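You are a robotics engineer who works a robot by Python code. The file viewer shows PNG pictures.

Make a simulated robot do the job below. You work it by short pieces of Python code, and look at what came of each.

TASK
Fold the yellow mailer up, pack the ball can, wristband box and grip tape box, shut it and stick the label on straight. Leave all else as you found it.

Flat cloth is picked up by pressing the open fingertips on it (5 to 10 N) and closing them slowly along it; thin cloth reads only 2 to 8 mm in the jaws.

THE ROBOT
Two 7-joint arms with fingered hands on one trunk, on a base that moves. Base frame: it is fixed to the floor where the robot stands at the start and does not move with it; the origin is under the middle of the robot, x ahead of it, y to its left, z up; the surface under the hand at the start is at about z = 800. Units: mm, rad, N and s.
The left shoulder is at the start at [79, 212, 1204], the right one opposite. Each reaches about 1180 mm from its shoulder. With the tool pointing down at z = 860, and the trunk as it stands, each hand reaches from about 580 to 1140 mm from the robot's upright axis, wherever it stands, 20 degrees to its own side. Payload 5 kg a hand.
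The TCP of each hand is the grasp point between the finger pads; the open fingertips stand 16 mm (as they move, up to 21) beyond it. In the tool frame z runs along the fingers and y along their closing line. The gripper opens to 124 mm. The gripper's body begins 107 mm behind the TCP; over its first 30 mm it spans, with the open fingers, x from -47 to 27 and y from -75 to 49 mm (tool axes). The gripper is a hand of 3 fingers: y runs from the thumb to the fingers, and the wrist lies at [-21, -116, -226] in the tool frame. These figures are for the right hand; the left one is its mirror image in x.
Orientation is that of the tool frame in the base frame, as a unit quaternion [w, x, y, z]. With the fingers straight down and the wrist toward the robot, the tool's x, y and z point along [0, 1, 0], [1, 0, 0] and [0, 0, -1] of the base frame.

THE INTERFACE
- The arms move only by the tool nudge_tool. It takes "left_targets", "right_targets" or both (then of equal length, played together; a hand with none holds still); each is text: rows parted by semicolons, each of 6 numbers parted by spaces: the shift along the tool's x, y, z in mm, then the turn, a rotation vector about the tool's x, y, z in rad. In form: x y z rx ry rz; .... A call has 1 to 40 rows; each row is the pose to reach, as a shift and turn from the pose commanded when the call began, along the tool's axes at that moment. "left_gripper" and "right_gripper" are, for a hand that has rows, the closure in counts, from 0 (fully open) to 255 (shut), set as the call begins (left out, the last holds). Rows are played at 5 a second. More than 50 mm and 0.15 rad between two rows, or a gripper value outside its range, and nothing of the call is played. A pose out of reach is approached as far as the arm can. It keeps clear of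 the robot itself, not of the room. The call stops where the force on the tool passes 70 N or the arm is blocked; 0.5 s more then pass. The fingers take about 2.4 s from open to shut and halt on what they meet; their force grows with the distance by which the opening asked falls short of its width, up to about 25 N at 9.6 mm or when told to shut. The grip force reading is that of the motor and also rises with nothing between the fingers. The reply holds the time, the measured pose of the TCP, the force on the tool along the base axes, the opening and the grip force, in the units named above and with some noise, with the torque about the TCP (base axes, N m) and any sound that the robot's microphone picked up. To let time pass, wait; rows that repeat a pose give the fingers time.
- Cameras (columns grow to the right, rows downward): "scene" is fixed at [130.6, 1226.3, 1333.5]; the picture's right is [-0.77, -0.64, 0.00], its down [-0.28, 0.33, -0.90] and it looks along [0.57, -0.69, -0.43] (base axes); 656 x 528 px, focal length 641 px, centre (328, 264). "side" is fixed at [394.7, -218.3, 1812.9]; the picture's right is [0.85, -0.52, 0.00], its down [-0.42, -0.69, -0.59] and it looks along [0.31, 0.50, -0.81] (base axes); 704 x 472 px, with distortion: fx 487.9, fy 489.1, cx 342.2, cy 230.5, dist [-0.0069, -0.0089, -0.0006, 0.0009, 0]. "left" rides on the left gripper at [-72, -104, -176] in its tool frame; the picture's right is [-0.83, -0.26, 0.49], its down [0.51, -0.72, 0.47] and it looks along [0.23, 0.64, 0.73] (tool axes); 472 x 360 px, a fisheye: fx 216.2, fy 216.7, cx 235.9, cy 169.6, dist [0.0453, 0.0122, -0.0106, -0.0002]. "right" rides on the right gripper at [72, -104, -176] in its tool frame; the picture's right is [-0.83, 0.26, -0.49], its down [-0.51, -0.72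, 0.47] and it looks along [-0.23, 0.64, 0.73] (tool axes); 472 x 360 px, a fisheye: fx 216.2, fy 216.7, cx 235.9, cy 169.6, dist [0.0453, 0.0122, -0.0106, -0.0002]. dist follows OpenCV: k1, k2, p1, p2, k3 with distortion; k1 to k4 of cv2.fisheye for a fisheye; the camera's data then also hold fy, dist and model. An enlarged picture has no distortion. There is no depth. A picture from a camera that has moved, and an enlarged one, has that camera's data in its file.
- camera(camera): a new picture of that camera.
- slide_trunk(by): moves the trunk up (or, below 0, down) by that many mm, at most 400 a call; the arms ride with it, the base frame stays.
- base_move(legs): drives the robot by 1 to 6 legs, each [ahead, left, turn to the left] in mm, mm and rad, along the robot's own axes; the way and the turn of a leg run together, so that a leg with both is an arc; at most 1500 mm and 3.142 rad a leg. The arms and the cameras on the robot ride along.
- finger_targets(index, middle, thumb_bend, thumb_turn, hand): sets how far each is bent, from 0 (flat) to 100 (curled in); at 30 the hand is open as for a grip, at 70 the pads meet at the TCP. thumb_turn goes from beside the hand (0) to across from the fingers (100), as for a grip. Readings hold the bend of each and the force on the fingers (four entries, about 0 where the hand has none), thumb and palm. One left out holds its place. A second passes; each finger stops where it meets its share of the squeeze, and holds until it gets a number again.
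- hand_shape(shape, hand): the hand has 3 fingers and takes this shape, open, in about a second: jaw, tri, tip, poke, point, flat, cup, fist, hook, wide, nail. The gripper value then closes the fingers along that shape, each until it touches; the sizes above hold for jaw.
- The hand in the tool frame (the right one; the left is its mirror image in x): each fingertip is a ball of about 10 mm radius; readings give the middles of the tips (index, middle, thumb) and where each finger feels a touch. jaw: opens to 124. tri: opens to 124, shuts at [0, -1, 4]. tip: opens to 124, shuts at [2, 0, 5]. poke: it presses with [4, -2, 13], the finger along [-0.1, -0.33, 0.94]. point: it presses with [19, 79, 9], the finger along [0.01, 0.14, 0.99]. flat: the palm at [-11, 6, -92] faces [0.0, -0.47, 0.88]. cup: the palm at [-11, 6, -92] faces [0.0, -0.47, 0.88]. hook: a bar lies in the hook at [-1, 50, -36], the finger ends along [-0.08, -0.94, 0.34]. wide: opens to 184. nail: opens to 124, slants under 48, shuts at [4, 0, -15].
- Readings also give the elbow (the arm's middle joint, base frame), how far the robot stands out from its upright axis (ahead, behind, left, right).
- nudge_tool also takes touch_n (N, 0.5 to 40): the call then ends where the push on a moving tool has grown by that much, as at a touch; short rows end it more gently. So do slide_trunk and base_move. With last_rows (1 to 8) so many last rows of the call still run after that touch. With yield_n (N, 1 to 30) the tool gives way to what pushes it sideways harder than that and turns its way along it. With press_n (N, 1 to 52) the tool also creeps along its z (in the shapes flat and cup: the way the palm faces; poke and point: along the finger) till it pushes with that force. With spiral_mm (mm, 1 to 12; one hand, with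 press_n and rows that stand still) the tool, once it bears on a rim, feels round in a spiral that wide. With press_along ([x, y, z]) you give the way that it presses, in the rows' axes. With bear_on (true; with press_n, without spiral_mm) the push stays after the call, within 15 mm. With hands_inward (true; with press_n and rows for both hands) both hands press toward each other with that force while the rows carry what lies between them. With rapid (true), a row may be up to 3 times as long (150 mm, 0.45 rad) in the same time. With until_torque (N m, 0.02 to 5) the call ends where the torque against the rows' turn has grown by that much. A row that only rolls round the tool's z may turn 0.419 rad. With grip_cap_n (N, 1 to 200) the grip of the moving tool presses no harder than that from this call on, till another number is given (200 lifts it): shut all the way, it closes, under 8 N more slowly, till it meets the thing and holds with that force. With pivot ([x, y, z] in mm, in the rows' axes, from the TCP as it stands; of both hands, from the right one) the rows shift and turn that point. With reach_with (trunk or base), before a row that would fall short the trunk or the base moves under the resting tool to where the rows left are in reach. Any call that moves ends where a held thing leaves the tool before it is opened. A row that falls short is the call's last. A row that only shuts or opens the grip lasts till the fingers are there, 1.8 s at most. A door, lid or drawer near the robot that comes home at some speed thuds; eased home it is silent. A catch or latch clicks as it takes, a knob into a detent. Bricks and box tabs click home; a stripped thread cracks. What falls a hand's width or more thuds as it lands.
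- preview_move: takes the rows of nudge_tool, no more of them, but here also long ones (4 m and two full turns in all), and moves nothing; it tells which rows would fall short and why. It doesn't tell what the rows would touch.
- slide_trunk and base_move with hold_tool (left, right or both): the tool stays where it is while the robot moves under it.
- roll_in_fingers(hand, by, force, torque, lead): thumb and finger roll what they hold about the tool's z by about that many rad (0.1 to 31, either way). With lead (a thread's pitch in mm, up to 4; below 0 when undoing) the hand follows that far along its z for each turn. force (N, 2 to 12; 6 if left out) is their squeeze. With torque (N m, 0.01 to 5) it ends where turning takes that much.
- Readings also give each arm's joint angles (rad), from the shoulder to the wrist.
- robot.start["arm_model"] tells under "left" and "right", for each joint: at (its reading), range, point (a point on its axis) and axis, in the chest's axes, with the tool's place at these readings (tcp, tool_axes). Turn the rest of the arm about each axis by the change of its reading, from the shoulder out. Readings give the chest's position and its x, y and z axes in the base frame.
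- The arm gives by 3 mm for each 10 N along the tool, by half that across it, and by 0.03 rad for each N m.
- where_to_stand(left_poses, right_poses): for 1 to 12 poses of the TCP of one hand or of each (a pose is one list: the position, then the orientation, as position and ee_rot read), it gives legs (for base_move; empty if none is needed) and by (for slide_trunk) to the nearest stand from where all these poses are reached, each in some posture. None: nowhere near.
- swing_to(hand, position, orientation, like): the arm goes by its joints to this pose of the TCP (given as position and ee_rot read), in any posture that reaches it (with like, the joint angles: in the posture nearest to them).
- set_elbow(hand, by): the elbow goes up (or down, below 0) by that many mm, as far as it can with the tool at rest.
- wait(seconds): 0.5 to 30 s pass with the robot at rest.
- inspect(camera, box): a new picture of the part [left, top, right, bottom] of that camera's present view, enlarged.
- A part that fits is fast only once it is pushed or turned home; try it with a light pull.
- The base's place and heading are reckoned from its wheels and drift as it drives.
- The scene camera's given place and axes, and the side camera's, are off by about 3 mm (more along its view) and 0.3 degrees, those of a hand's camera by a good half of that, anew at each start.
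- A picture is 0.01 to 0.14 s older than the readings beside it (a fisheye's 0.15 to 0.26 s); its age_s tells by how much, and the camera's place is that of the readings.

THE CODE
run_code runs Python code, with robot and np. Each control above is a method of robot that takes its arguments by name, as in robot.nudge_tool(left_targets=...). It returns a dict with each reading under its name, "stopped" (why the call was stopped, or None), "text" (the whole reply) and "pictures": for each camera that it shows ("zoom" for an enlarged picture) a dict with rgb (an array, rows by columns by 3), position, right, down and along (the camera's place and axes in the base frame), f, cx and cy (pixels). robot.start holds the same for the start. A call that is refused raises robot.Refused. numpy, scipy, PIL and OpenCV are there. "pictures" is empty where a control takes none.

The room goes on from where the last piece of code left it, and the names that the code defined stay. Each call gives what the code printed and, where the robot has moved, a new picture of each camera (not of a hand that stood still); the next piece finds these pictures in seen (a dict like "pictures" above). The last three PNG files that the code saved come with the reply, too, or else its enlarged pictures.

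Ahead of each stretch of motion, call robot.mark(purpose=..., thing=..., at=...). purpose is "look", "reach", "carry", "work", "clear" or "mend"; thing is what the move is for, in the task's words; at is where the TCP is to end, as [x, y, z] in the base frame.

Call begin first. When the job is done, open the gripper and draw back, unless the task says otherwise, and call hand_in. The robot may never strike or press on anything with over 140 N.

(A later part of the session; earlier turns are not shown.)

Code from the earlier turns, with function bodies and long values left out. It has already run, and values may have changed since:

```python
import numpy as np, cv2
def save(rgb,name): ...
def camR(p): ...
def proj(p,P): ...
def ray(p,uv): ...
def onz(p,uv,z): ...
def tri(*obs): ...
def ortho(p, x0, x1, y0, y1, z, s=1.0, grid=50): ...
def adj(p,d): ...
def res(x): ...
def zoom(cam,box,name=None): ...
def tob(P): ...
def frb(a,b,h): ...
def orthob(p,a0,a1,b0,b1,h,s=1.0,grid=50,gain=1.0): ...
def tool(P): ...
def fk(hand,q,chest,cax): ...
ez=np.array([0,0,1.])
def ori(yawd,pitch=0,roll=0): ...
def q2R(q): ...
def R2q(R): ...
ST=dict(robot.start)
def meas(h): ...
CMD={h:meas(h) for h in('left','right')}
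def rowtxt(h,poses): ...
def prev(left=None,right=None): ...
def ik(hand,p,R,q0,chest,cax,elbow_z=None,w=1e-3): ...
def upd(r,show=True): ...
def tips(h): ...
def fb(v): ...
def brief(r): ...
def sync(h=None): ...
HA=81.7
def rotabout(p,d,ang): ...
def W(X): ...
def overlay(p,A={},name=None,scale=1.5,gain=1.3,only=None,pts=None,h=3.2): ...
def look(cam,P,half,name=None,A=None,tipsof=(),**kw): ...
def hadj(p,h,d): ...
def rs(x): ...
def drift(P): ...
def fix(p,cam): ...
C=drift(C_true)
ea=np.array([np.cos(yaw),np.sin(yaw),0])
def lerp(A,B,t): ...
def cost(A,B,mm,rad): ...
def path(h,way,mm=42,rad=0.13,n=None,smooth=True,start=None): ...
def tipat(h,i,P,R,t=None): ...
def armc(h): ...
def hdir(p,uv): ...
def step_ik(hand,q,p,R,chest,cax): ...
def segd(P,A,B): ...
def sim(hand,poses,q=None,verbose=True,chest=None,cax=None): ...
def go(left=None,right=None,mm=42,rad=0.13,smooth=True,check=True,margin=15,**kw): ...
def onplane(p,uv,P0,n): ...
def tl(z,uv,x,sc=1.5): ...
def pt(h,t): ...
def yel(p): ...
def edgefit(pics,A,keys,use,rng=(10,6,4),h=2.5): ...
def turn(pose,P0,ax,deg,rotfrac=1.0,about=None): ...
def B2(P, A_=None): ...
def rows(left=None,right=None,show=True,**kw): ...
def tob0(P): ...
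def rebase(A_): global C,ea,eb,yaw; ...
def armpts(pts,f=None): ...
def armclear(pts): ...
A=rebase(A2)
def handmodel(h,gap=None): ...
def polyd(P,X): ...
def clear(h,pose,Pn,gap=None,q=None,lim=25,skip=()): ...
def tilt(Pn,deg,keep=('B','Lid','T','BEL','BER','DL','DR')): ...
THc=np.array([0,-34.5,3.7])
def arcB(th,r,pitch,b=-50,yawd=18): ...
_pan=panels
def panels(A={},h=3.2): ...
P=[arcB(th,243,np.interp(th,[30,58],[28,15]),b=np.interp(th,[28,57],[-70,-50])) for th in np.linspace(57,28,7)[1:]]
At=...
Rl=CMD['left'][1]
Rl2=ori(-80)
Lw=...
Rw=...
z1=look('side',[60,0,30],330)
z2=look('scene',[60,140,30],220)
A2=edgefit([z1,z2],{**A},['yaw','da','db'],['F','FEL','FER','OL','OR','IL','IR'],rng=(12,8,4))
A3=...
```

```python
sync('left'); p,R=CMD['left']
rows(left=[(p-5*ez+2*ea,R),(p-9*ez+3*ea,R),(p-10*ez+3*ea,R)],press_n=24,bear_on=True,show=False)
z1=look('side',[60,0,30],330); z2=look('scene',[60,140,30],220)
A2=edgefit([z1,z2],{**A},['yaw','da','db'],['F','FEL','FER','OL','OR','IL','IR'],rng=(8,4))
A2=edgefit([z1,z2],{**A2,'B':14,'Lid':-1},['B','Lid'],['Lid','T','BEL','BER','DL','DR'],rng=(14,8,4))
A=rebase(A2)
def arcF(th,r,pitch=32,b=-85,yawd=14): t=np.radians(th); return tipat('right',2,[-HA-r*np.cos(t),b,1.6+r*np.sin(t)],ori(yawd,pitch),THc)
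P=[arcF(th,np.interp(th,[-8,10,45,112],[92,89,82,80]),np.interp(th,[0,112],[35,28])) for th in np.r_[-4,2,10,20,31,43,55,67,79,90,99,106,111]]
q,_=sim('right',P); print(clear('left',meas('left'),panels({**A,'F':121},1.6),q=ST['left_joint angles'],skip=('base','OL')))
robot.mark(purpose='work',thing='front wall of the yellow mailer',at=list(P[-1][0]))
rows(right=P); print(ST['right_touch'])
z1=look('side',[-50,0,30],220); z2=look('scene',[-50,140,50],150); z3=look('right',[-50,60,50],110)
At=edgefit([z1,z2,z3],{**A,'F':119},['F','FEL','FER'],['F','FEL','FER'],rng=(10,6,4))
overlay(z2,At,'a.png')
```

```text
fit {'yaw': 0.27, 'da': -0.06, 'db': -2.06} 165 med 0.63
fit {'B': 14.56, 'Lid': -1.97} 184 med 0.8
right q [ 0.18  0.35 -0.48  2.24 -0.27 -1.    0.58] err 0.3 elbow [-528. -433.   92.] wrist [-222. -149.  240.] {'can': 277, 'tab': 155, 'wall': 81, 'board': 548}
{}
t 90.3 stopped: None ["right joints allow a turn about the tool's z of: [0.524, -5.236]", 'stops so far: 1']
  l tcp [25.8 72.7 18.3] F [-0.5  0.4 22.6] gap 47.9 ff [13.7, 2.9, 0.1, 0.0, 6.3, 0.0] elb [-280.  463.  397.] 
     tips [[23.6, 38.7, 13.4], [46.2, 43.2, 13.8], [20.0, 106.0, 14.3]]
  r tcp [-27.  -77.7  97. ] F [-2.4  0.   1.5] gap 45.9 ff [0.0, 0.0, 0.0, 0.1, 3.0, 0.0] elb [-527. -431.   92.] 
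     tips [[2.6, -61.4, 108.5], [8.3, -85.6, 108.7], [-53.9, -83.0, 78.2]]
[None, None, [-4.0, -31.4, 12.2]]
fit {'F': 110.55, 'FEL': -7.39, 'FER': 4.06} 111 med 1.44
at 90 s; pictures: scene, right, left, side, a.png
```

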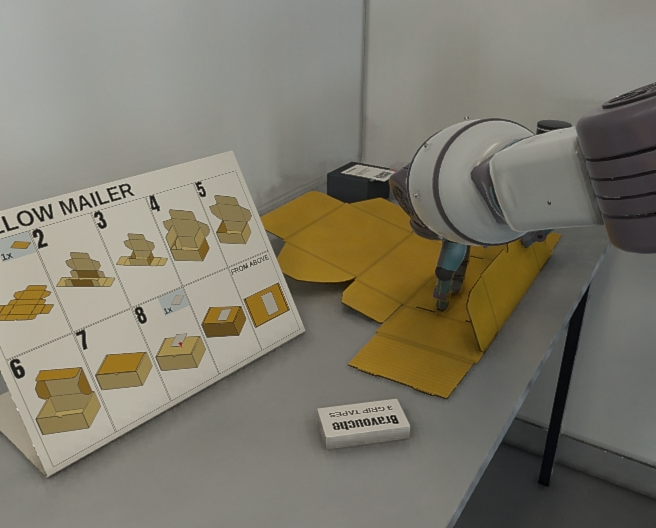

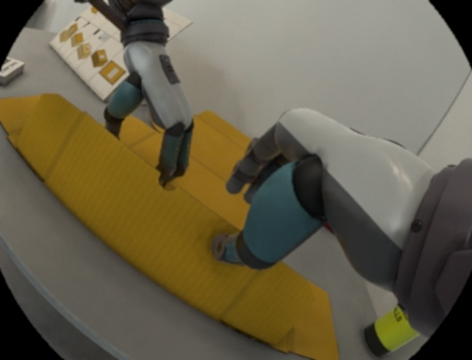

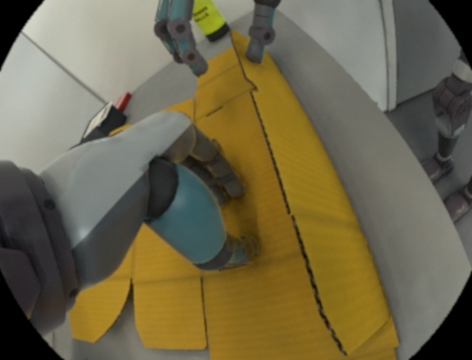

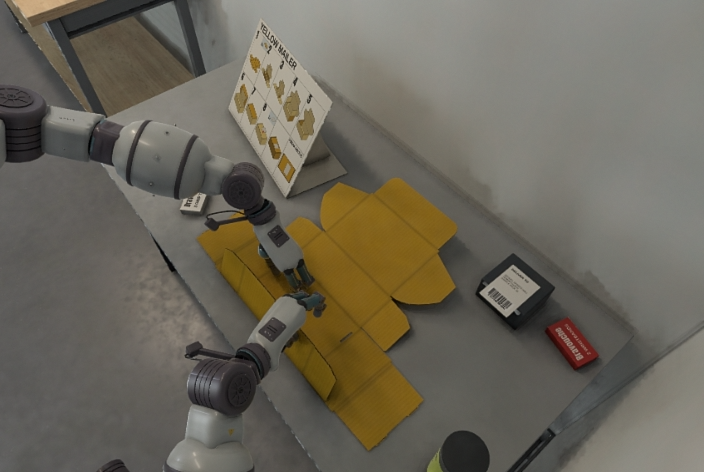

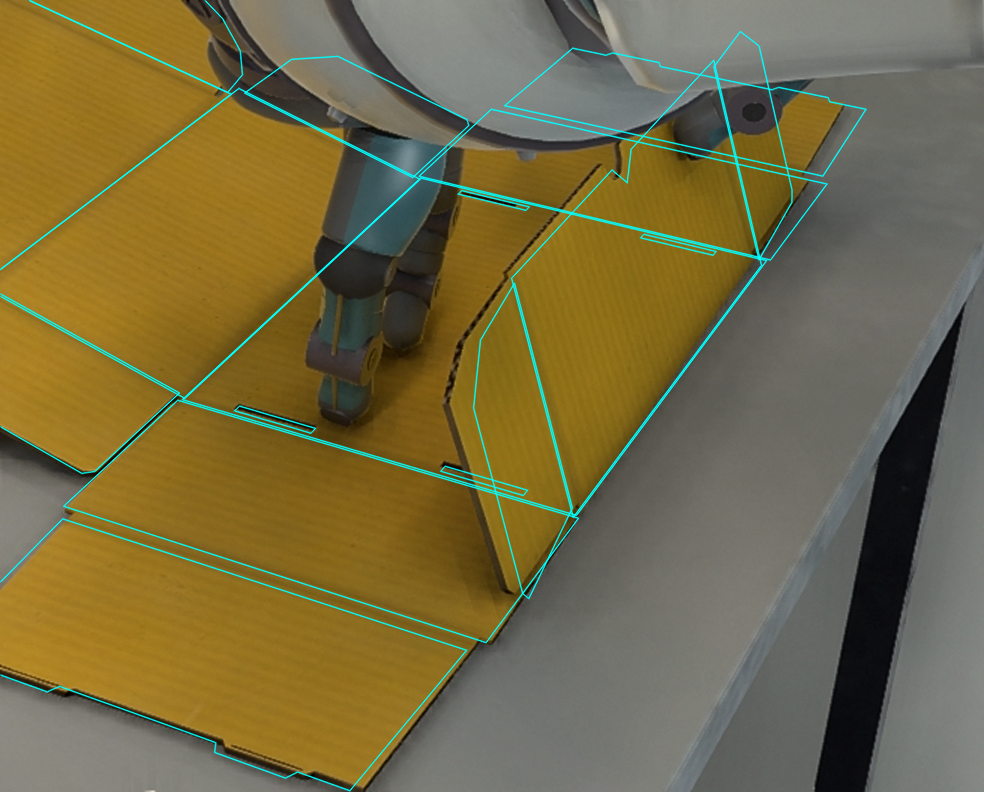

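```python
z1=look('side',[60,0,30],330); z2=look('scene',[60,140,30],220); z3=look('left',[-50,0,50],120); z4=look('right',[-50,60,50],110)
A2=edgefit([z1,z2],{**A,'yaw':1.5,'da':2},['yaw','da','db','B','Lid'],['OL','OR','IL','IR','Lid','T','BEL','BER','DL','DR'],rng=(10,6,4))
overlay(z1,{**A2,'F':116},'a.png'); overlay(z3,{**A2,'F':116},'b.png',scale=2,gain=1); overlay(z4,{**A2,'F':116},'c.png',scale=2,gain=1.1)
```

```text
fit {'yaw': 1.17, 'da': 2.78, 'db': -0.84, 'B': 14.39, 'Lid': -1.76} 314 med 0.64
at 90 s; pictures: a.png, b.png, c.png
```

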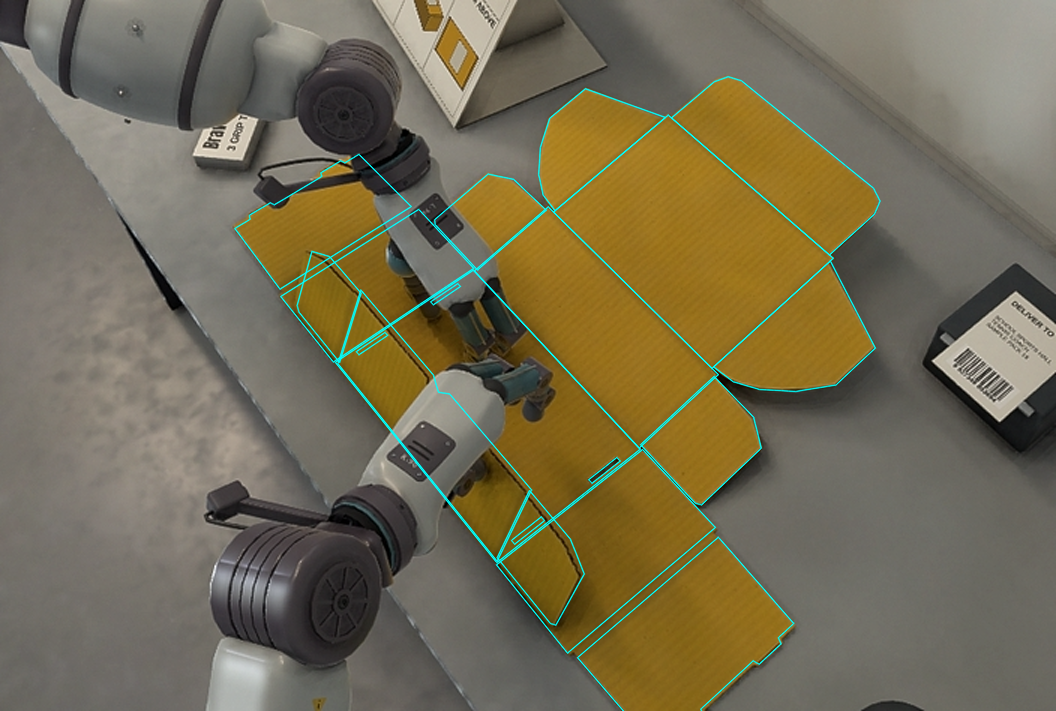

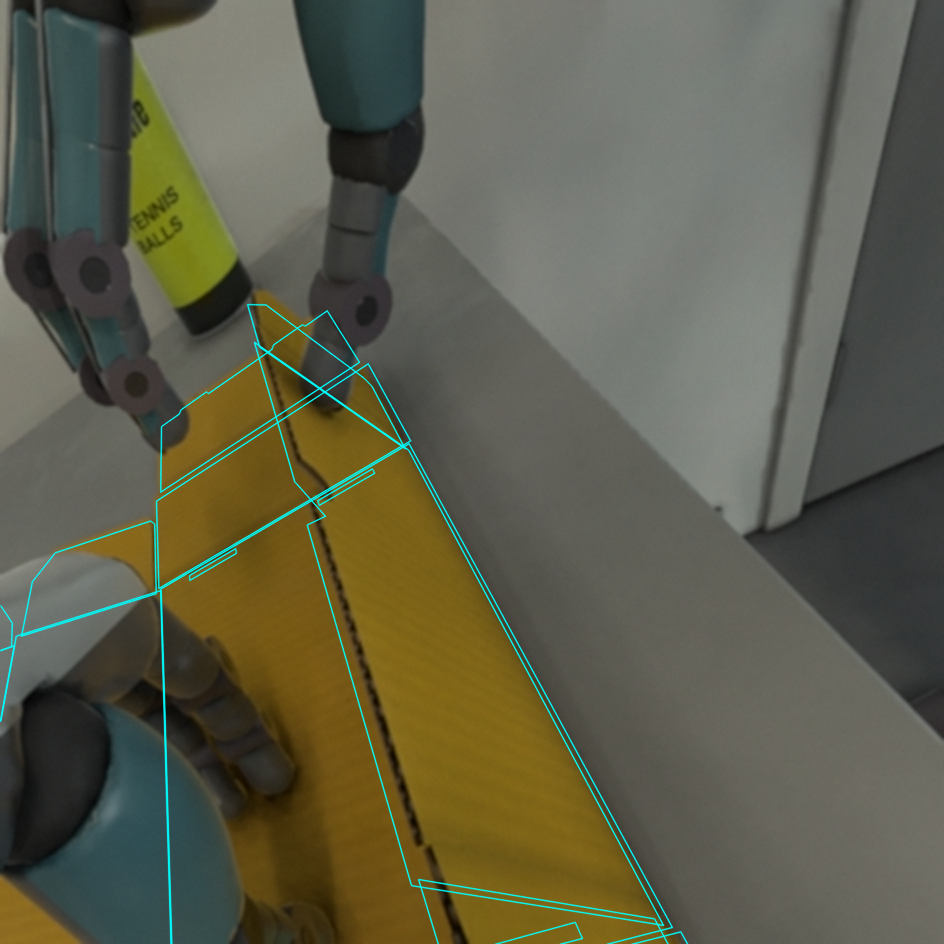

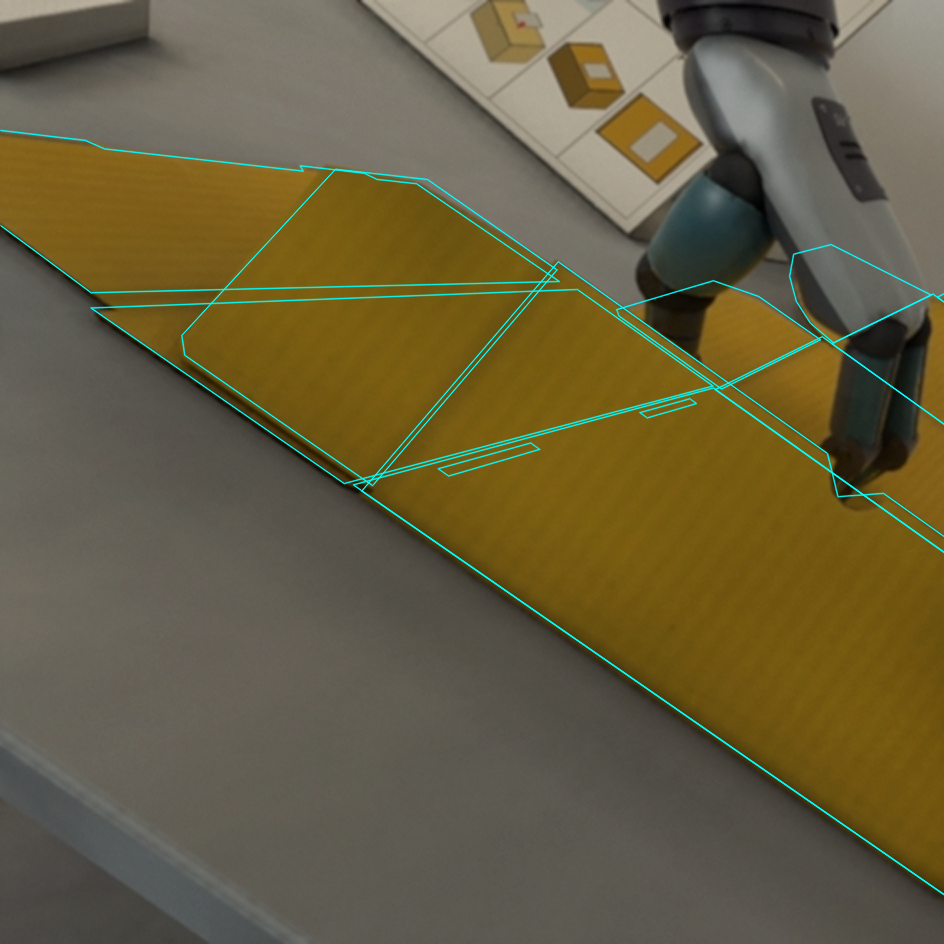

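```python
A=rebase(A2)
P=[arcF(th,80,28,b=-82,yawd=13) for th in(111,115.5,119.5,120)]+[arcF(th,r,28,b=-82,yawd=13) for th,r in((110,80),(96,81),(82,83),(68,88))]
rows(right=P[:4],show=False); print(ST['right_finger forces'],tob(tips('right')[2]))
z3=look('left',[-50,0,50],120); overlay(z3,{**A,'F':126},'b.png',scale=2,gain=1)
robot.mark(purpose='clear',thing='front wall of the yellow mailer',at=list(P[-1][0]))
rows(right=P[4:])
z1=look('side',[60,0,30],330); z2=look('scene',[60,140,30],220); z3=look('left',[-50,0,50],120)
A2=edgefit([z1,z2],{**A},['yaw','da','db','B','Lid'],['OL','OR','IL','IR','Lid','T','BEL','BER','DL','DR'],rng=(8,4))
overlay(z1,{**A2,'F':90},'a.png'); overlay(z3,{**A2,'F':90},'c.png',scale=2,gain=1)
```

```text
[0.0, 0.1, 0.1, 0.1, 3.1, 0.0] [-43.5090451  -81.28390748  70.44064587]
t 93.8 stopped: None ["right joints allow a turn about the tool's z of: [0.349, -5.411]", 'stops so far: 1']
  l tcp [24.7 74.1 19.2] F [-1.9  5.1 24.3] gap 47.5 ff [17.6, 0.1, 0.0, 0.1, 8.8, 0.0] elb [-273.  475.  398.] 
     tips [[20.2, 39.7, 13.8], [44.5, 44.2, 14.5], [19.9, 109.3, 16.4]]
  r tcp [-88.5 -76.  102.3] F [ 0.3  0.1 -0.1] gap 49.4 ff [0.0, 0.0, 0.0, 0.0, 0.5, 0.1] elb [-588. -427.   92.] 
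     tips [[-58.7, -60.4, 113.9], [-53.5, -84.6, 114.1], [-118.8, -83.3, 83.3]]
fit {'yaw': -0.02, 'da': -0.19, 'db': 0.07, 'B': 14.3, 'Lid': -1.61} 289 med 0.76
at 94 s; pictures: scene, right, side, b.png, a.png, c.png
```

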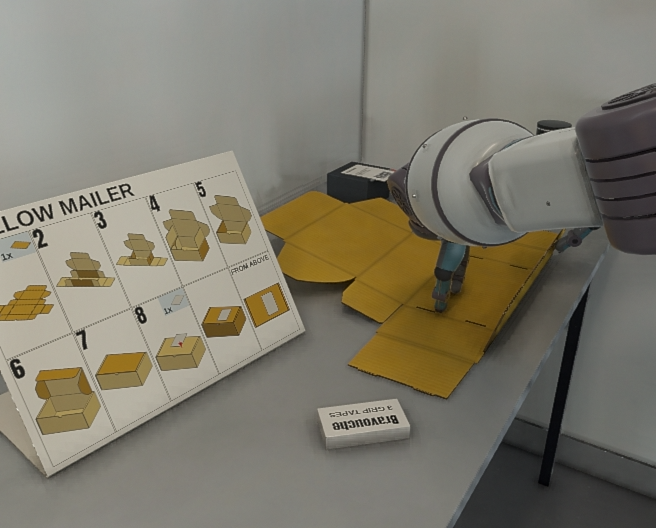

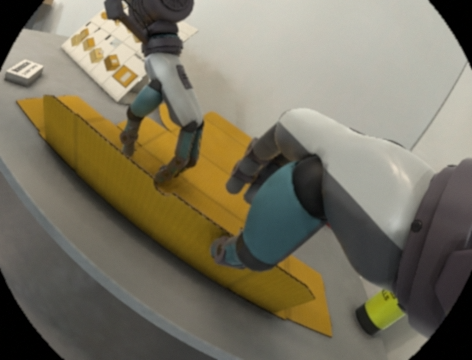

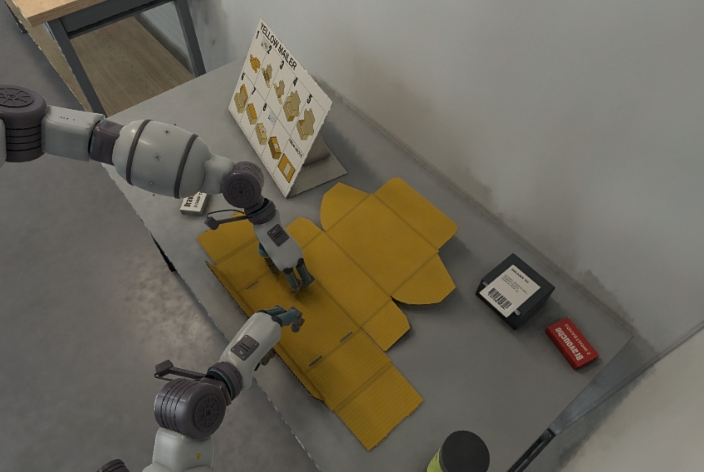

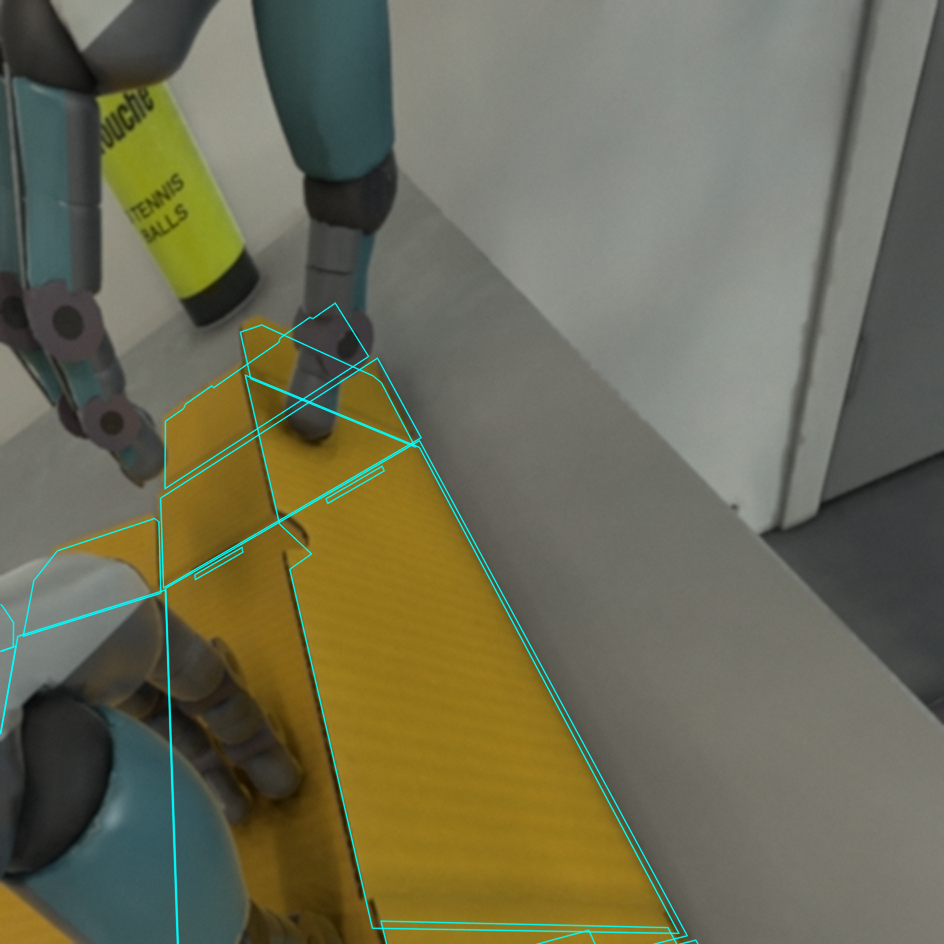

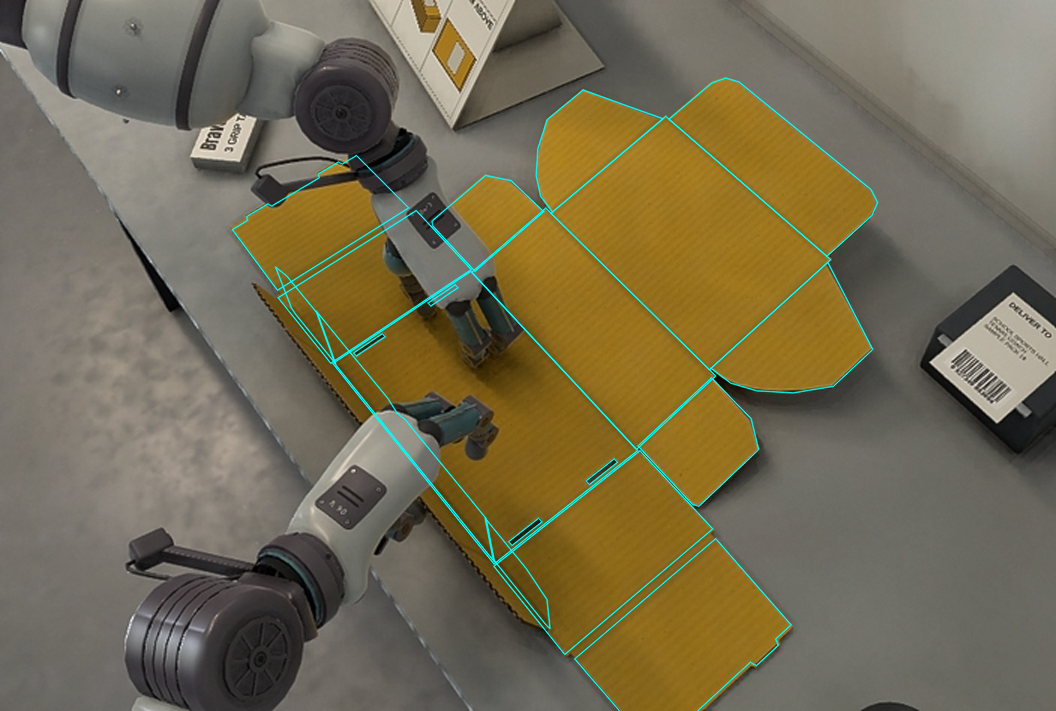

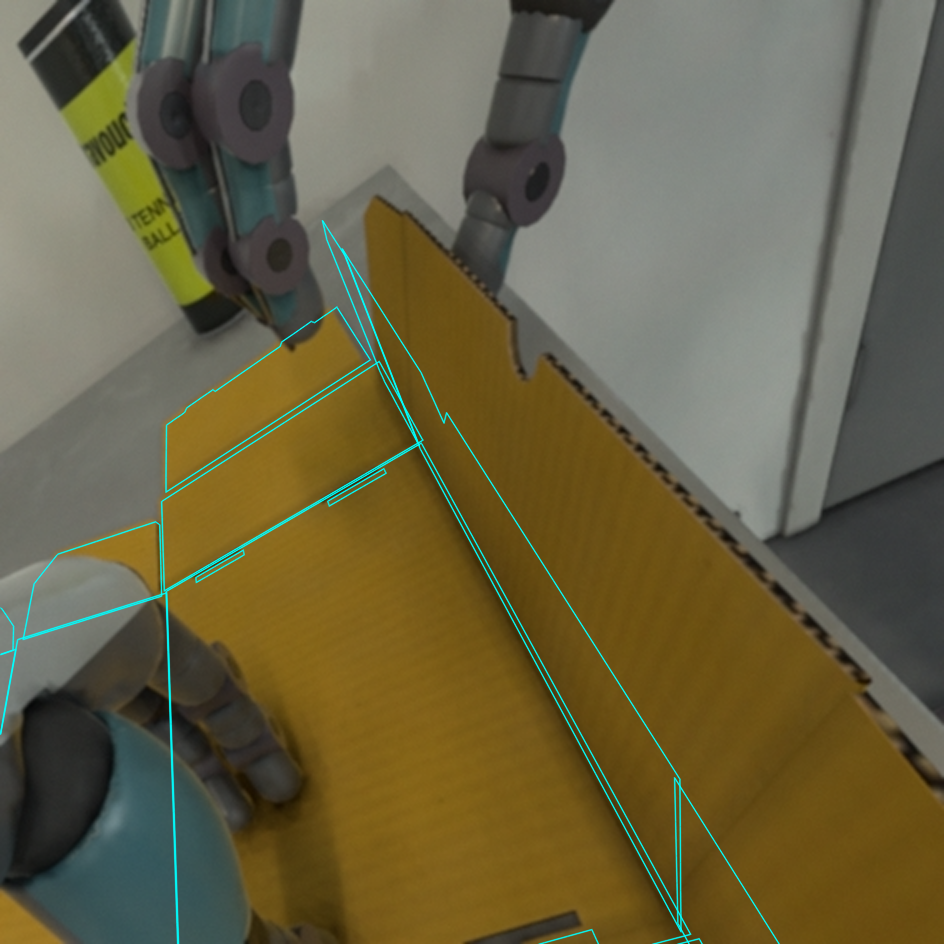

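```python
robot.mark(purpose='work',thing='front wall of the yellow mailer',at=list(frb(15,-76,55)))
sync('left'); p,R=CMD['left']
rows(left=path('left',[(p+22*ea,R)],mm=8),press_n=20,bear_on=True,show=False)
P=[arcF(th,r,28,b=-82,yawd=13) for th,r in((80,83),(95,81),(110,80),(122,79),(130,79))]
rows(right=P,show=False)
rows(right=[arcF(th,79,28,b=-82,yawd=13) for th in(135,140,145,150,155)],touch_n=8); print(ST['right_touch'])
z1=look('side',[60,0,30],330); z2=look('scene',[60,140,30],220); z3=look('left',[-30,0,20],100)
A2=edgefit([z1,z2],{**A},['yaw','da','db'],['OL','OR','IL','IR','Lid','T','BEL','BER','DL','DR'],rng=(8,4))
overlay(z2,{**A2,'F':164},'a.png'); overlay(z3,{**A2,'F':164},'c.png',scale=2,gain=1)
```

```text
t 97.8 stopped: stopped in row 3 (right hand): the force on the tool changed by as much as was asked; the commanded pose now lies on the row's line, as far along as the tool got ["right joints allow a turn about the tool's z of: [0.524, -5.236]", 'stops so far: 1', "stopped in row 3 (right hand): the force on the tool changed by as much as was asked; the commanded pose now lies on the row's line, as far along as the tool got"]
  l tcp [48.2 71.8 18.6] F [ 0.4 -1.8 20.6] gap 48.7 ff [15.3, 0.1, 0.0, 0.1, 4.7, 0.0] elb [-264.  462.  392.] 
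     tips [[45.5, 38.2, 13.6], [68.9, 41.9, 14.0], [43.0, 107.5, 14.1]]
  r tcp [  1.4 -74.6  78.7] F [-4.6 -0.7  3.3] gap 47.3 ff [0.0, 0.0, 0.1, 0.0, 5.5, 0.0] elb [-516. -415.   89.] 
     tips [[31.4, -59.0, 89.9], [36.5, -83.3, 90.2], [-28.1, -81.8, 58.9]]
[None, None, [-7.6, -39.6, 16.5]]
fit {'yaw': 0.88, 'da': 6.71, 'db': -0.58} 315 med 0.65
at 98 s; pictures: scene, right, left, side, a.png, c.png
```

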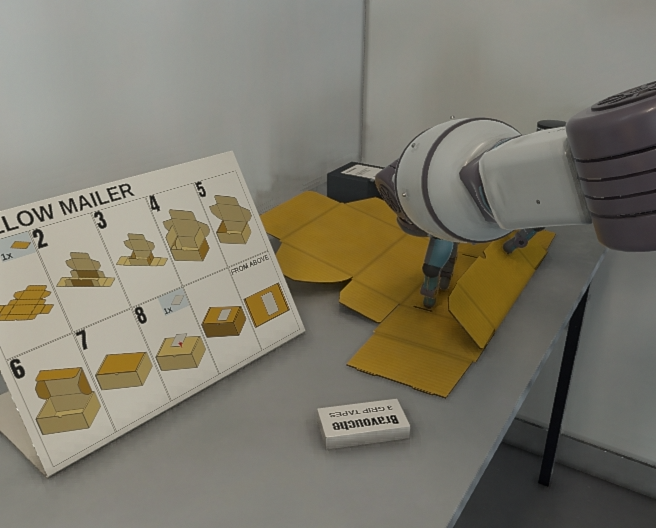

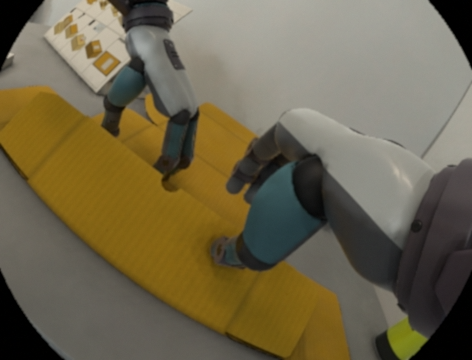

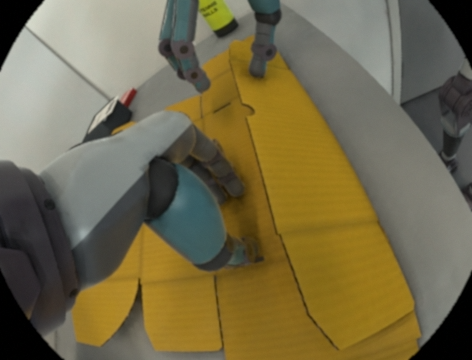

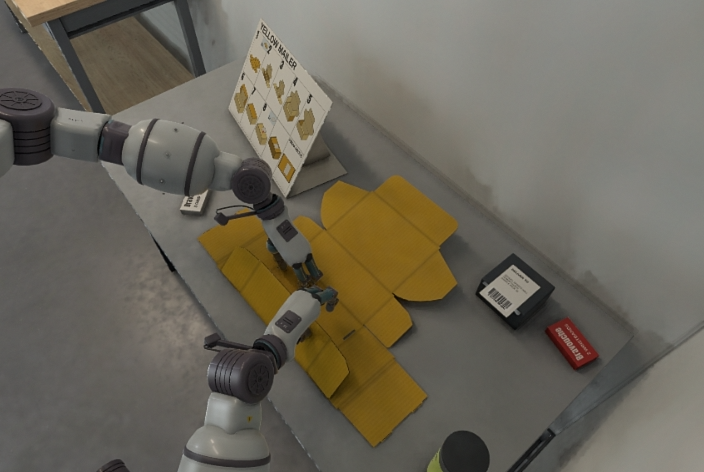

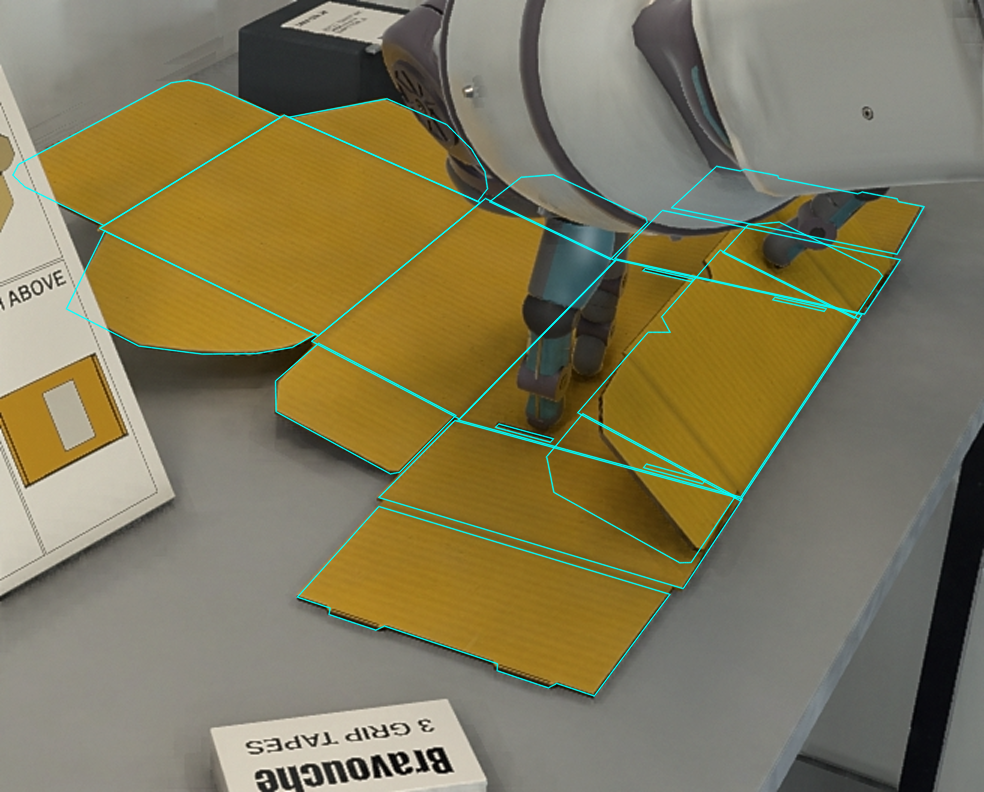

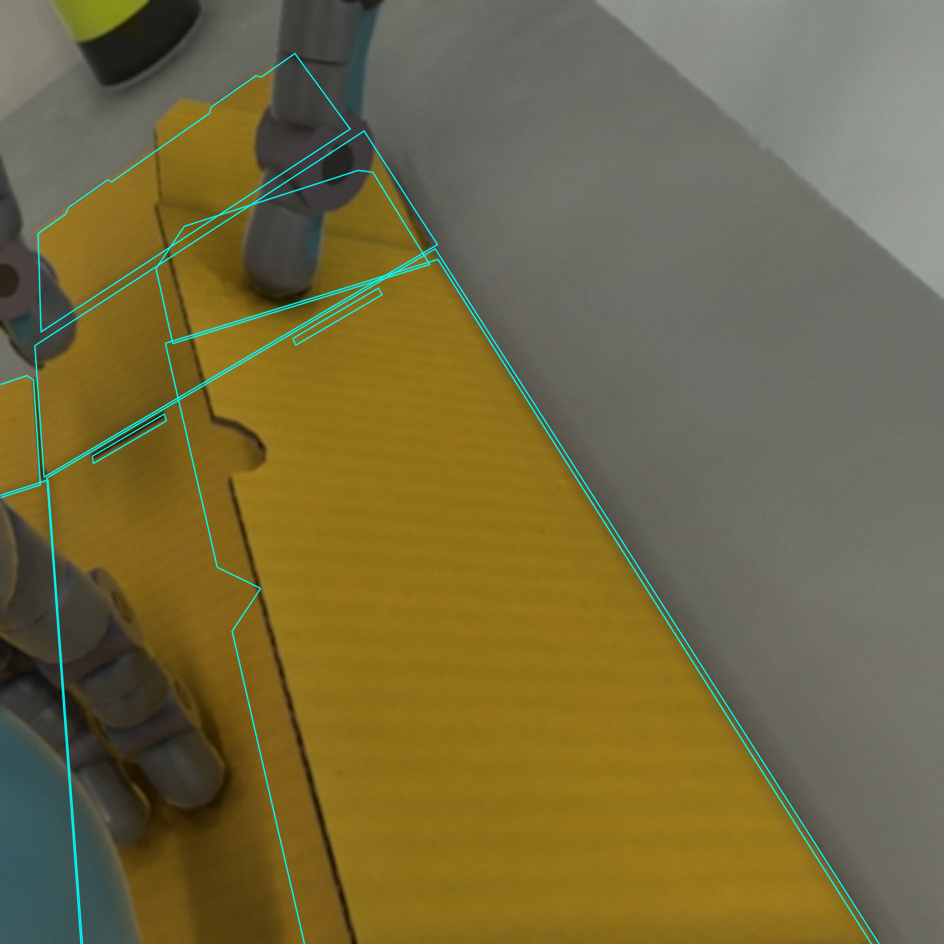

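```python
A=rebase(A2)
At=edgefit([z1,z2],{**A,'F':136},['F'],['F','FEL','FER'],rng=(6,4))
sync('right'); p,R=CMD['right']
rows(right=[(p+2.0*(-0.7*ea+0.7*ez),R)],show=False)
for i in range(5):
    upd(robot.wait(seconds=2.0),False); print(ST['clock'],fb(ST['right_force']).round(2),ST['right_finger forces'][4],tob(tips('right')[2]).round(1))
z3=look('left',[-30,0,20],100); overlay(z3,{**A,'F':135},'c.png',scale=2,gain=1)
```

```text
fit {'F': 133.96} 70 med 1.46
100.3 [-1.92 -0.59  1.8 ] 3.7 [-38.3 -80.1  61.4]
102.3 [-1.79  0.81  3.  ] 3.5 [-37.3 -80.7  60.8]
104.3 [-1.69 -1.04  3.1 ] 3.3 [-37.2 -80.1  61. ]
106.3 [-1.22 -0.    1.6 ] 2.5 [-36.9 -80.3  60.2]
108.3 [-3.01  0.2   2.  ] 2.8 [-37.9 -80.2  61.1]
at 108 s; pictures: scene, side, c.png
```

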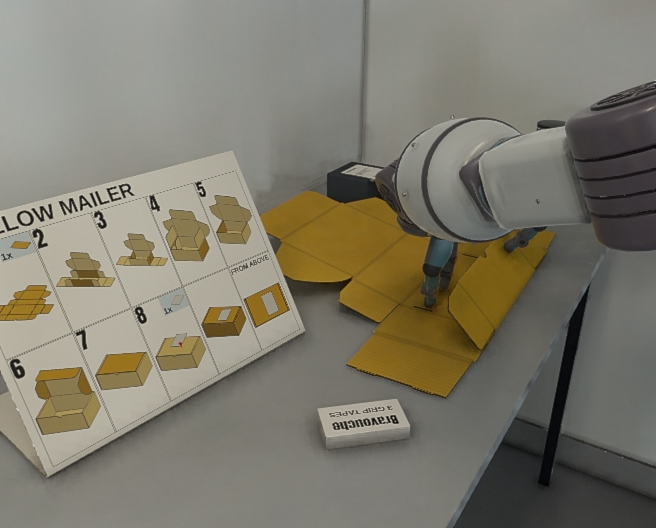

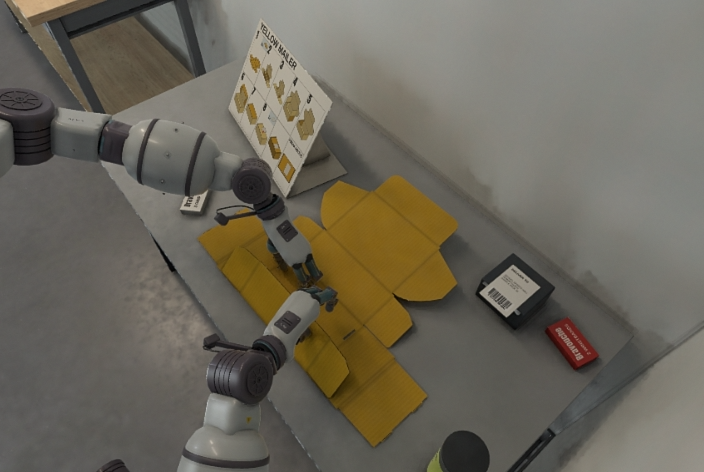

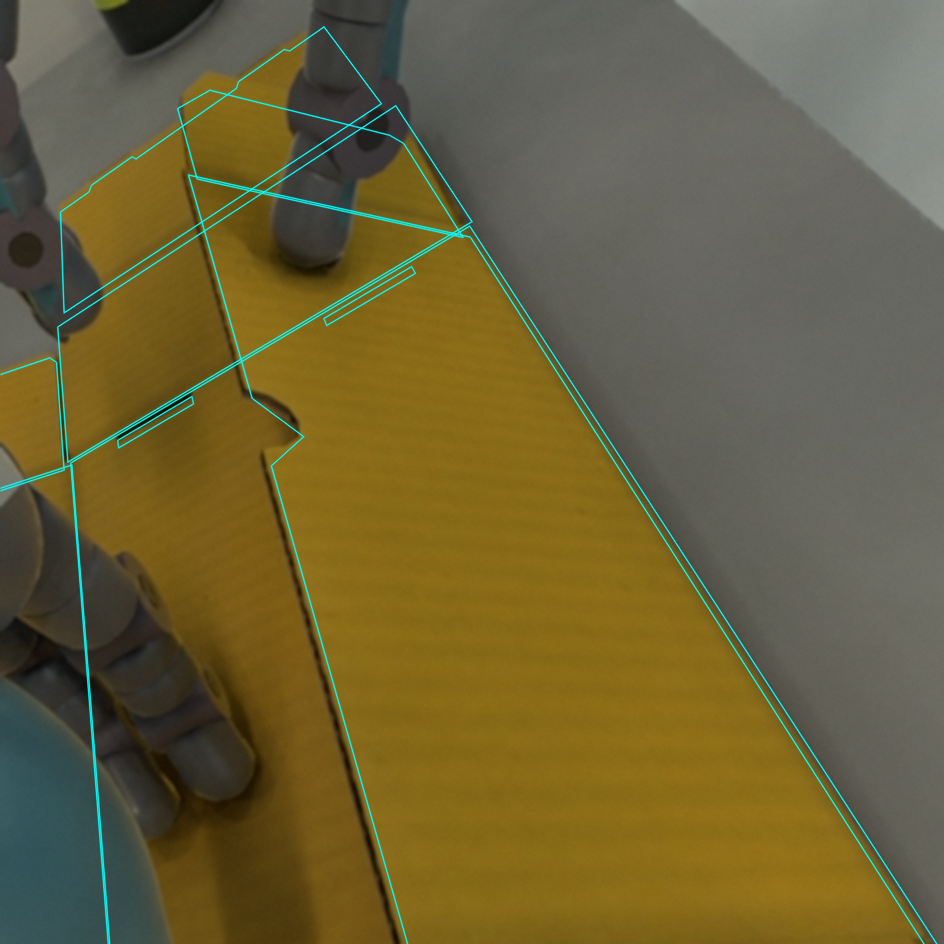

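```python
robot.mark(purpose='clear',thing='front wall of the yellow mailer',at=list(arcF(55,88,28,b=-80,yawd=12)[0]))
for ths in([115,102],[90,78],[68,56]):
    rows(right=[arcF(th,np.interp(th,[50,100],[88,80]),28,b=-81,yawd=12) for th in ths],show=False)
    t=tob(tips('right')[2]); print(ST['clock'],round(np.degrees(np.arctan2(t[2]-1.6,-HA-t[0])),1),ST['right_finger forces'][4],fb(ST['right_force']).round(1))
z1=look('side',[60,0,30],330); z2=look('scene',[60,140,30],220); z3=look('left',[-60,0,40],100)
A2=edgefit([z1,z2],{**A},['yaw','da','db','B','Lid'],['OL','OR','IL','IR','Lid','T','BEL','BER','DL','DR'],rng=(8,4))
for f in(72,80,88): At=edgefit([z1,z3],{**A2,'F':f},['F'],['F'],rng=(8,5,3))
overlay(z1,{**A2,'F':78},'a.png'); overlay(z3,{**A2,'F':78},'c.png',scale=2,gain=1)
```

```text
109.2 101.6 1.4 [-1.3 -0.2  0.4]
110.2 76.7 0.3 [ 0.5  0.  -0.7]
111.0 55.7 0.0 [0.3 0.9 0.8]
fit {'yaw': 0.0, 'da': -0.07, 'db': 0.05, 'B': 14.92, 'Lid': -2.38} 310 med 0.66
fit {'F': 78.46} 74 med 1.17
fit {'F': 78.5} 74 med 1.31
fit {'F': 86.19} 21 med 1.89
at 111 s; pictures: scene, right, side, a.png, c.png
```

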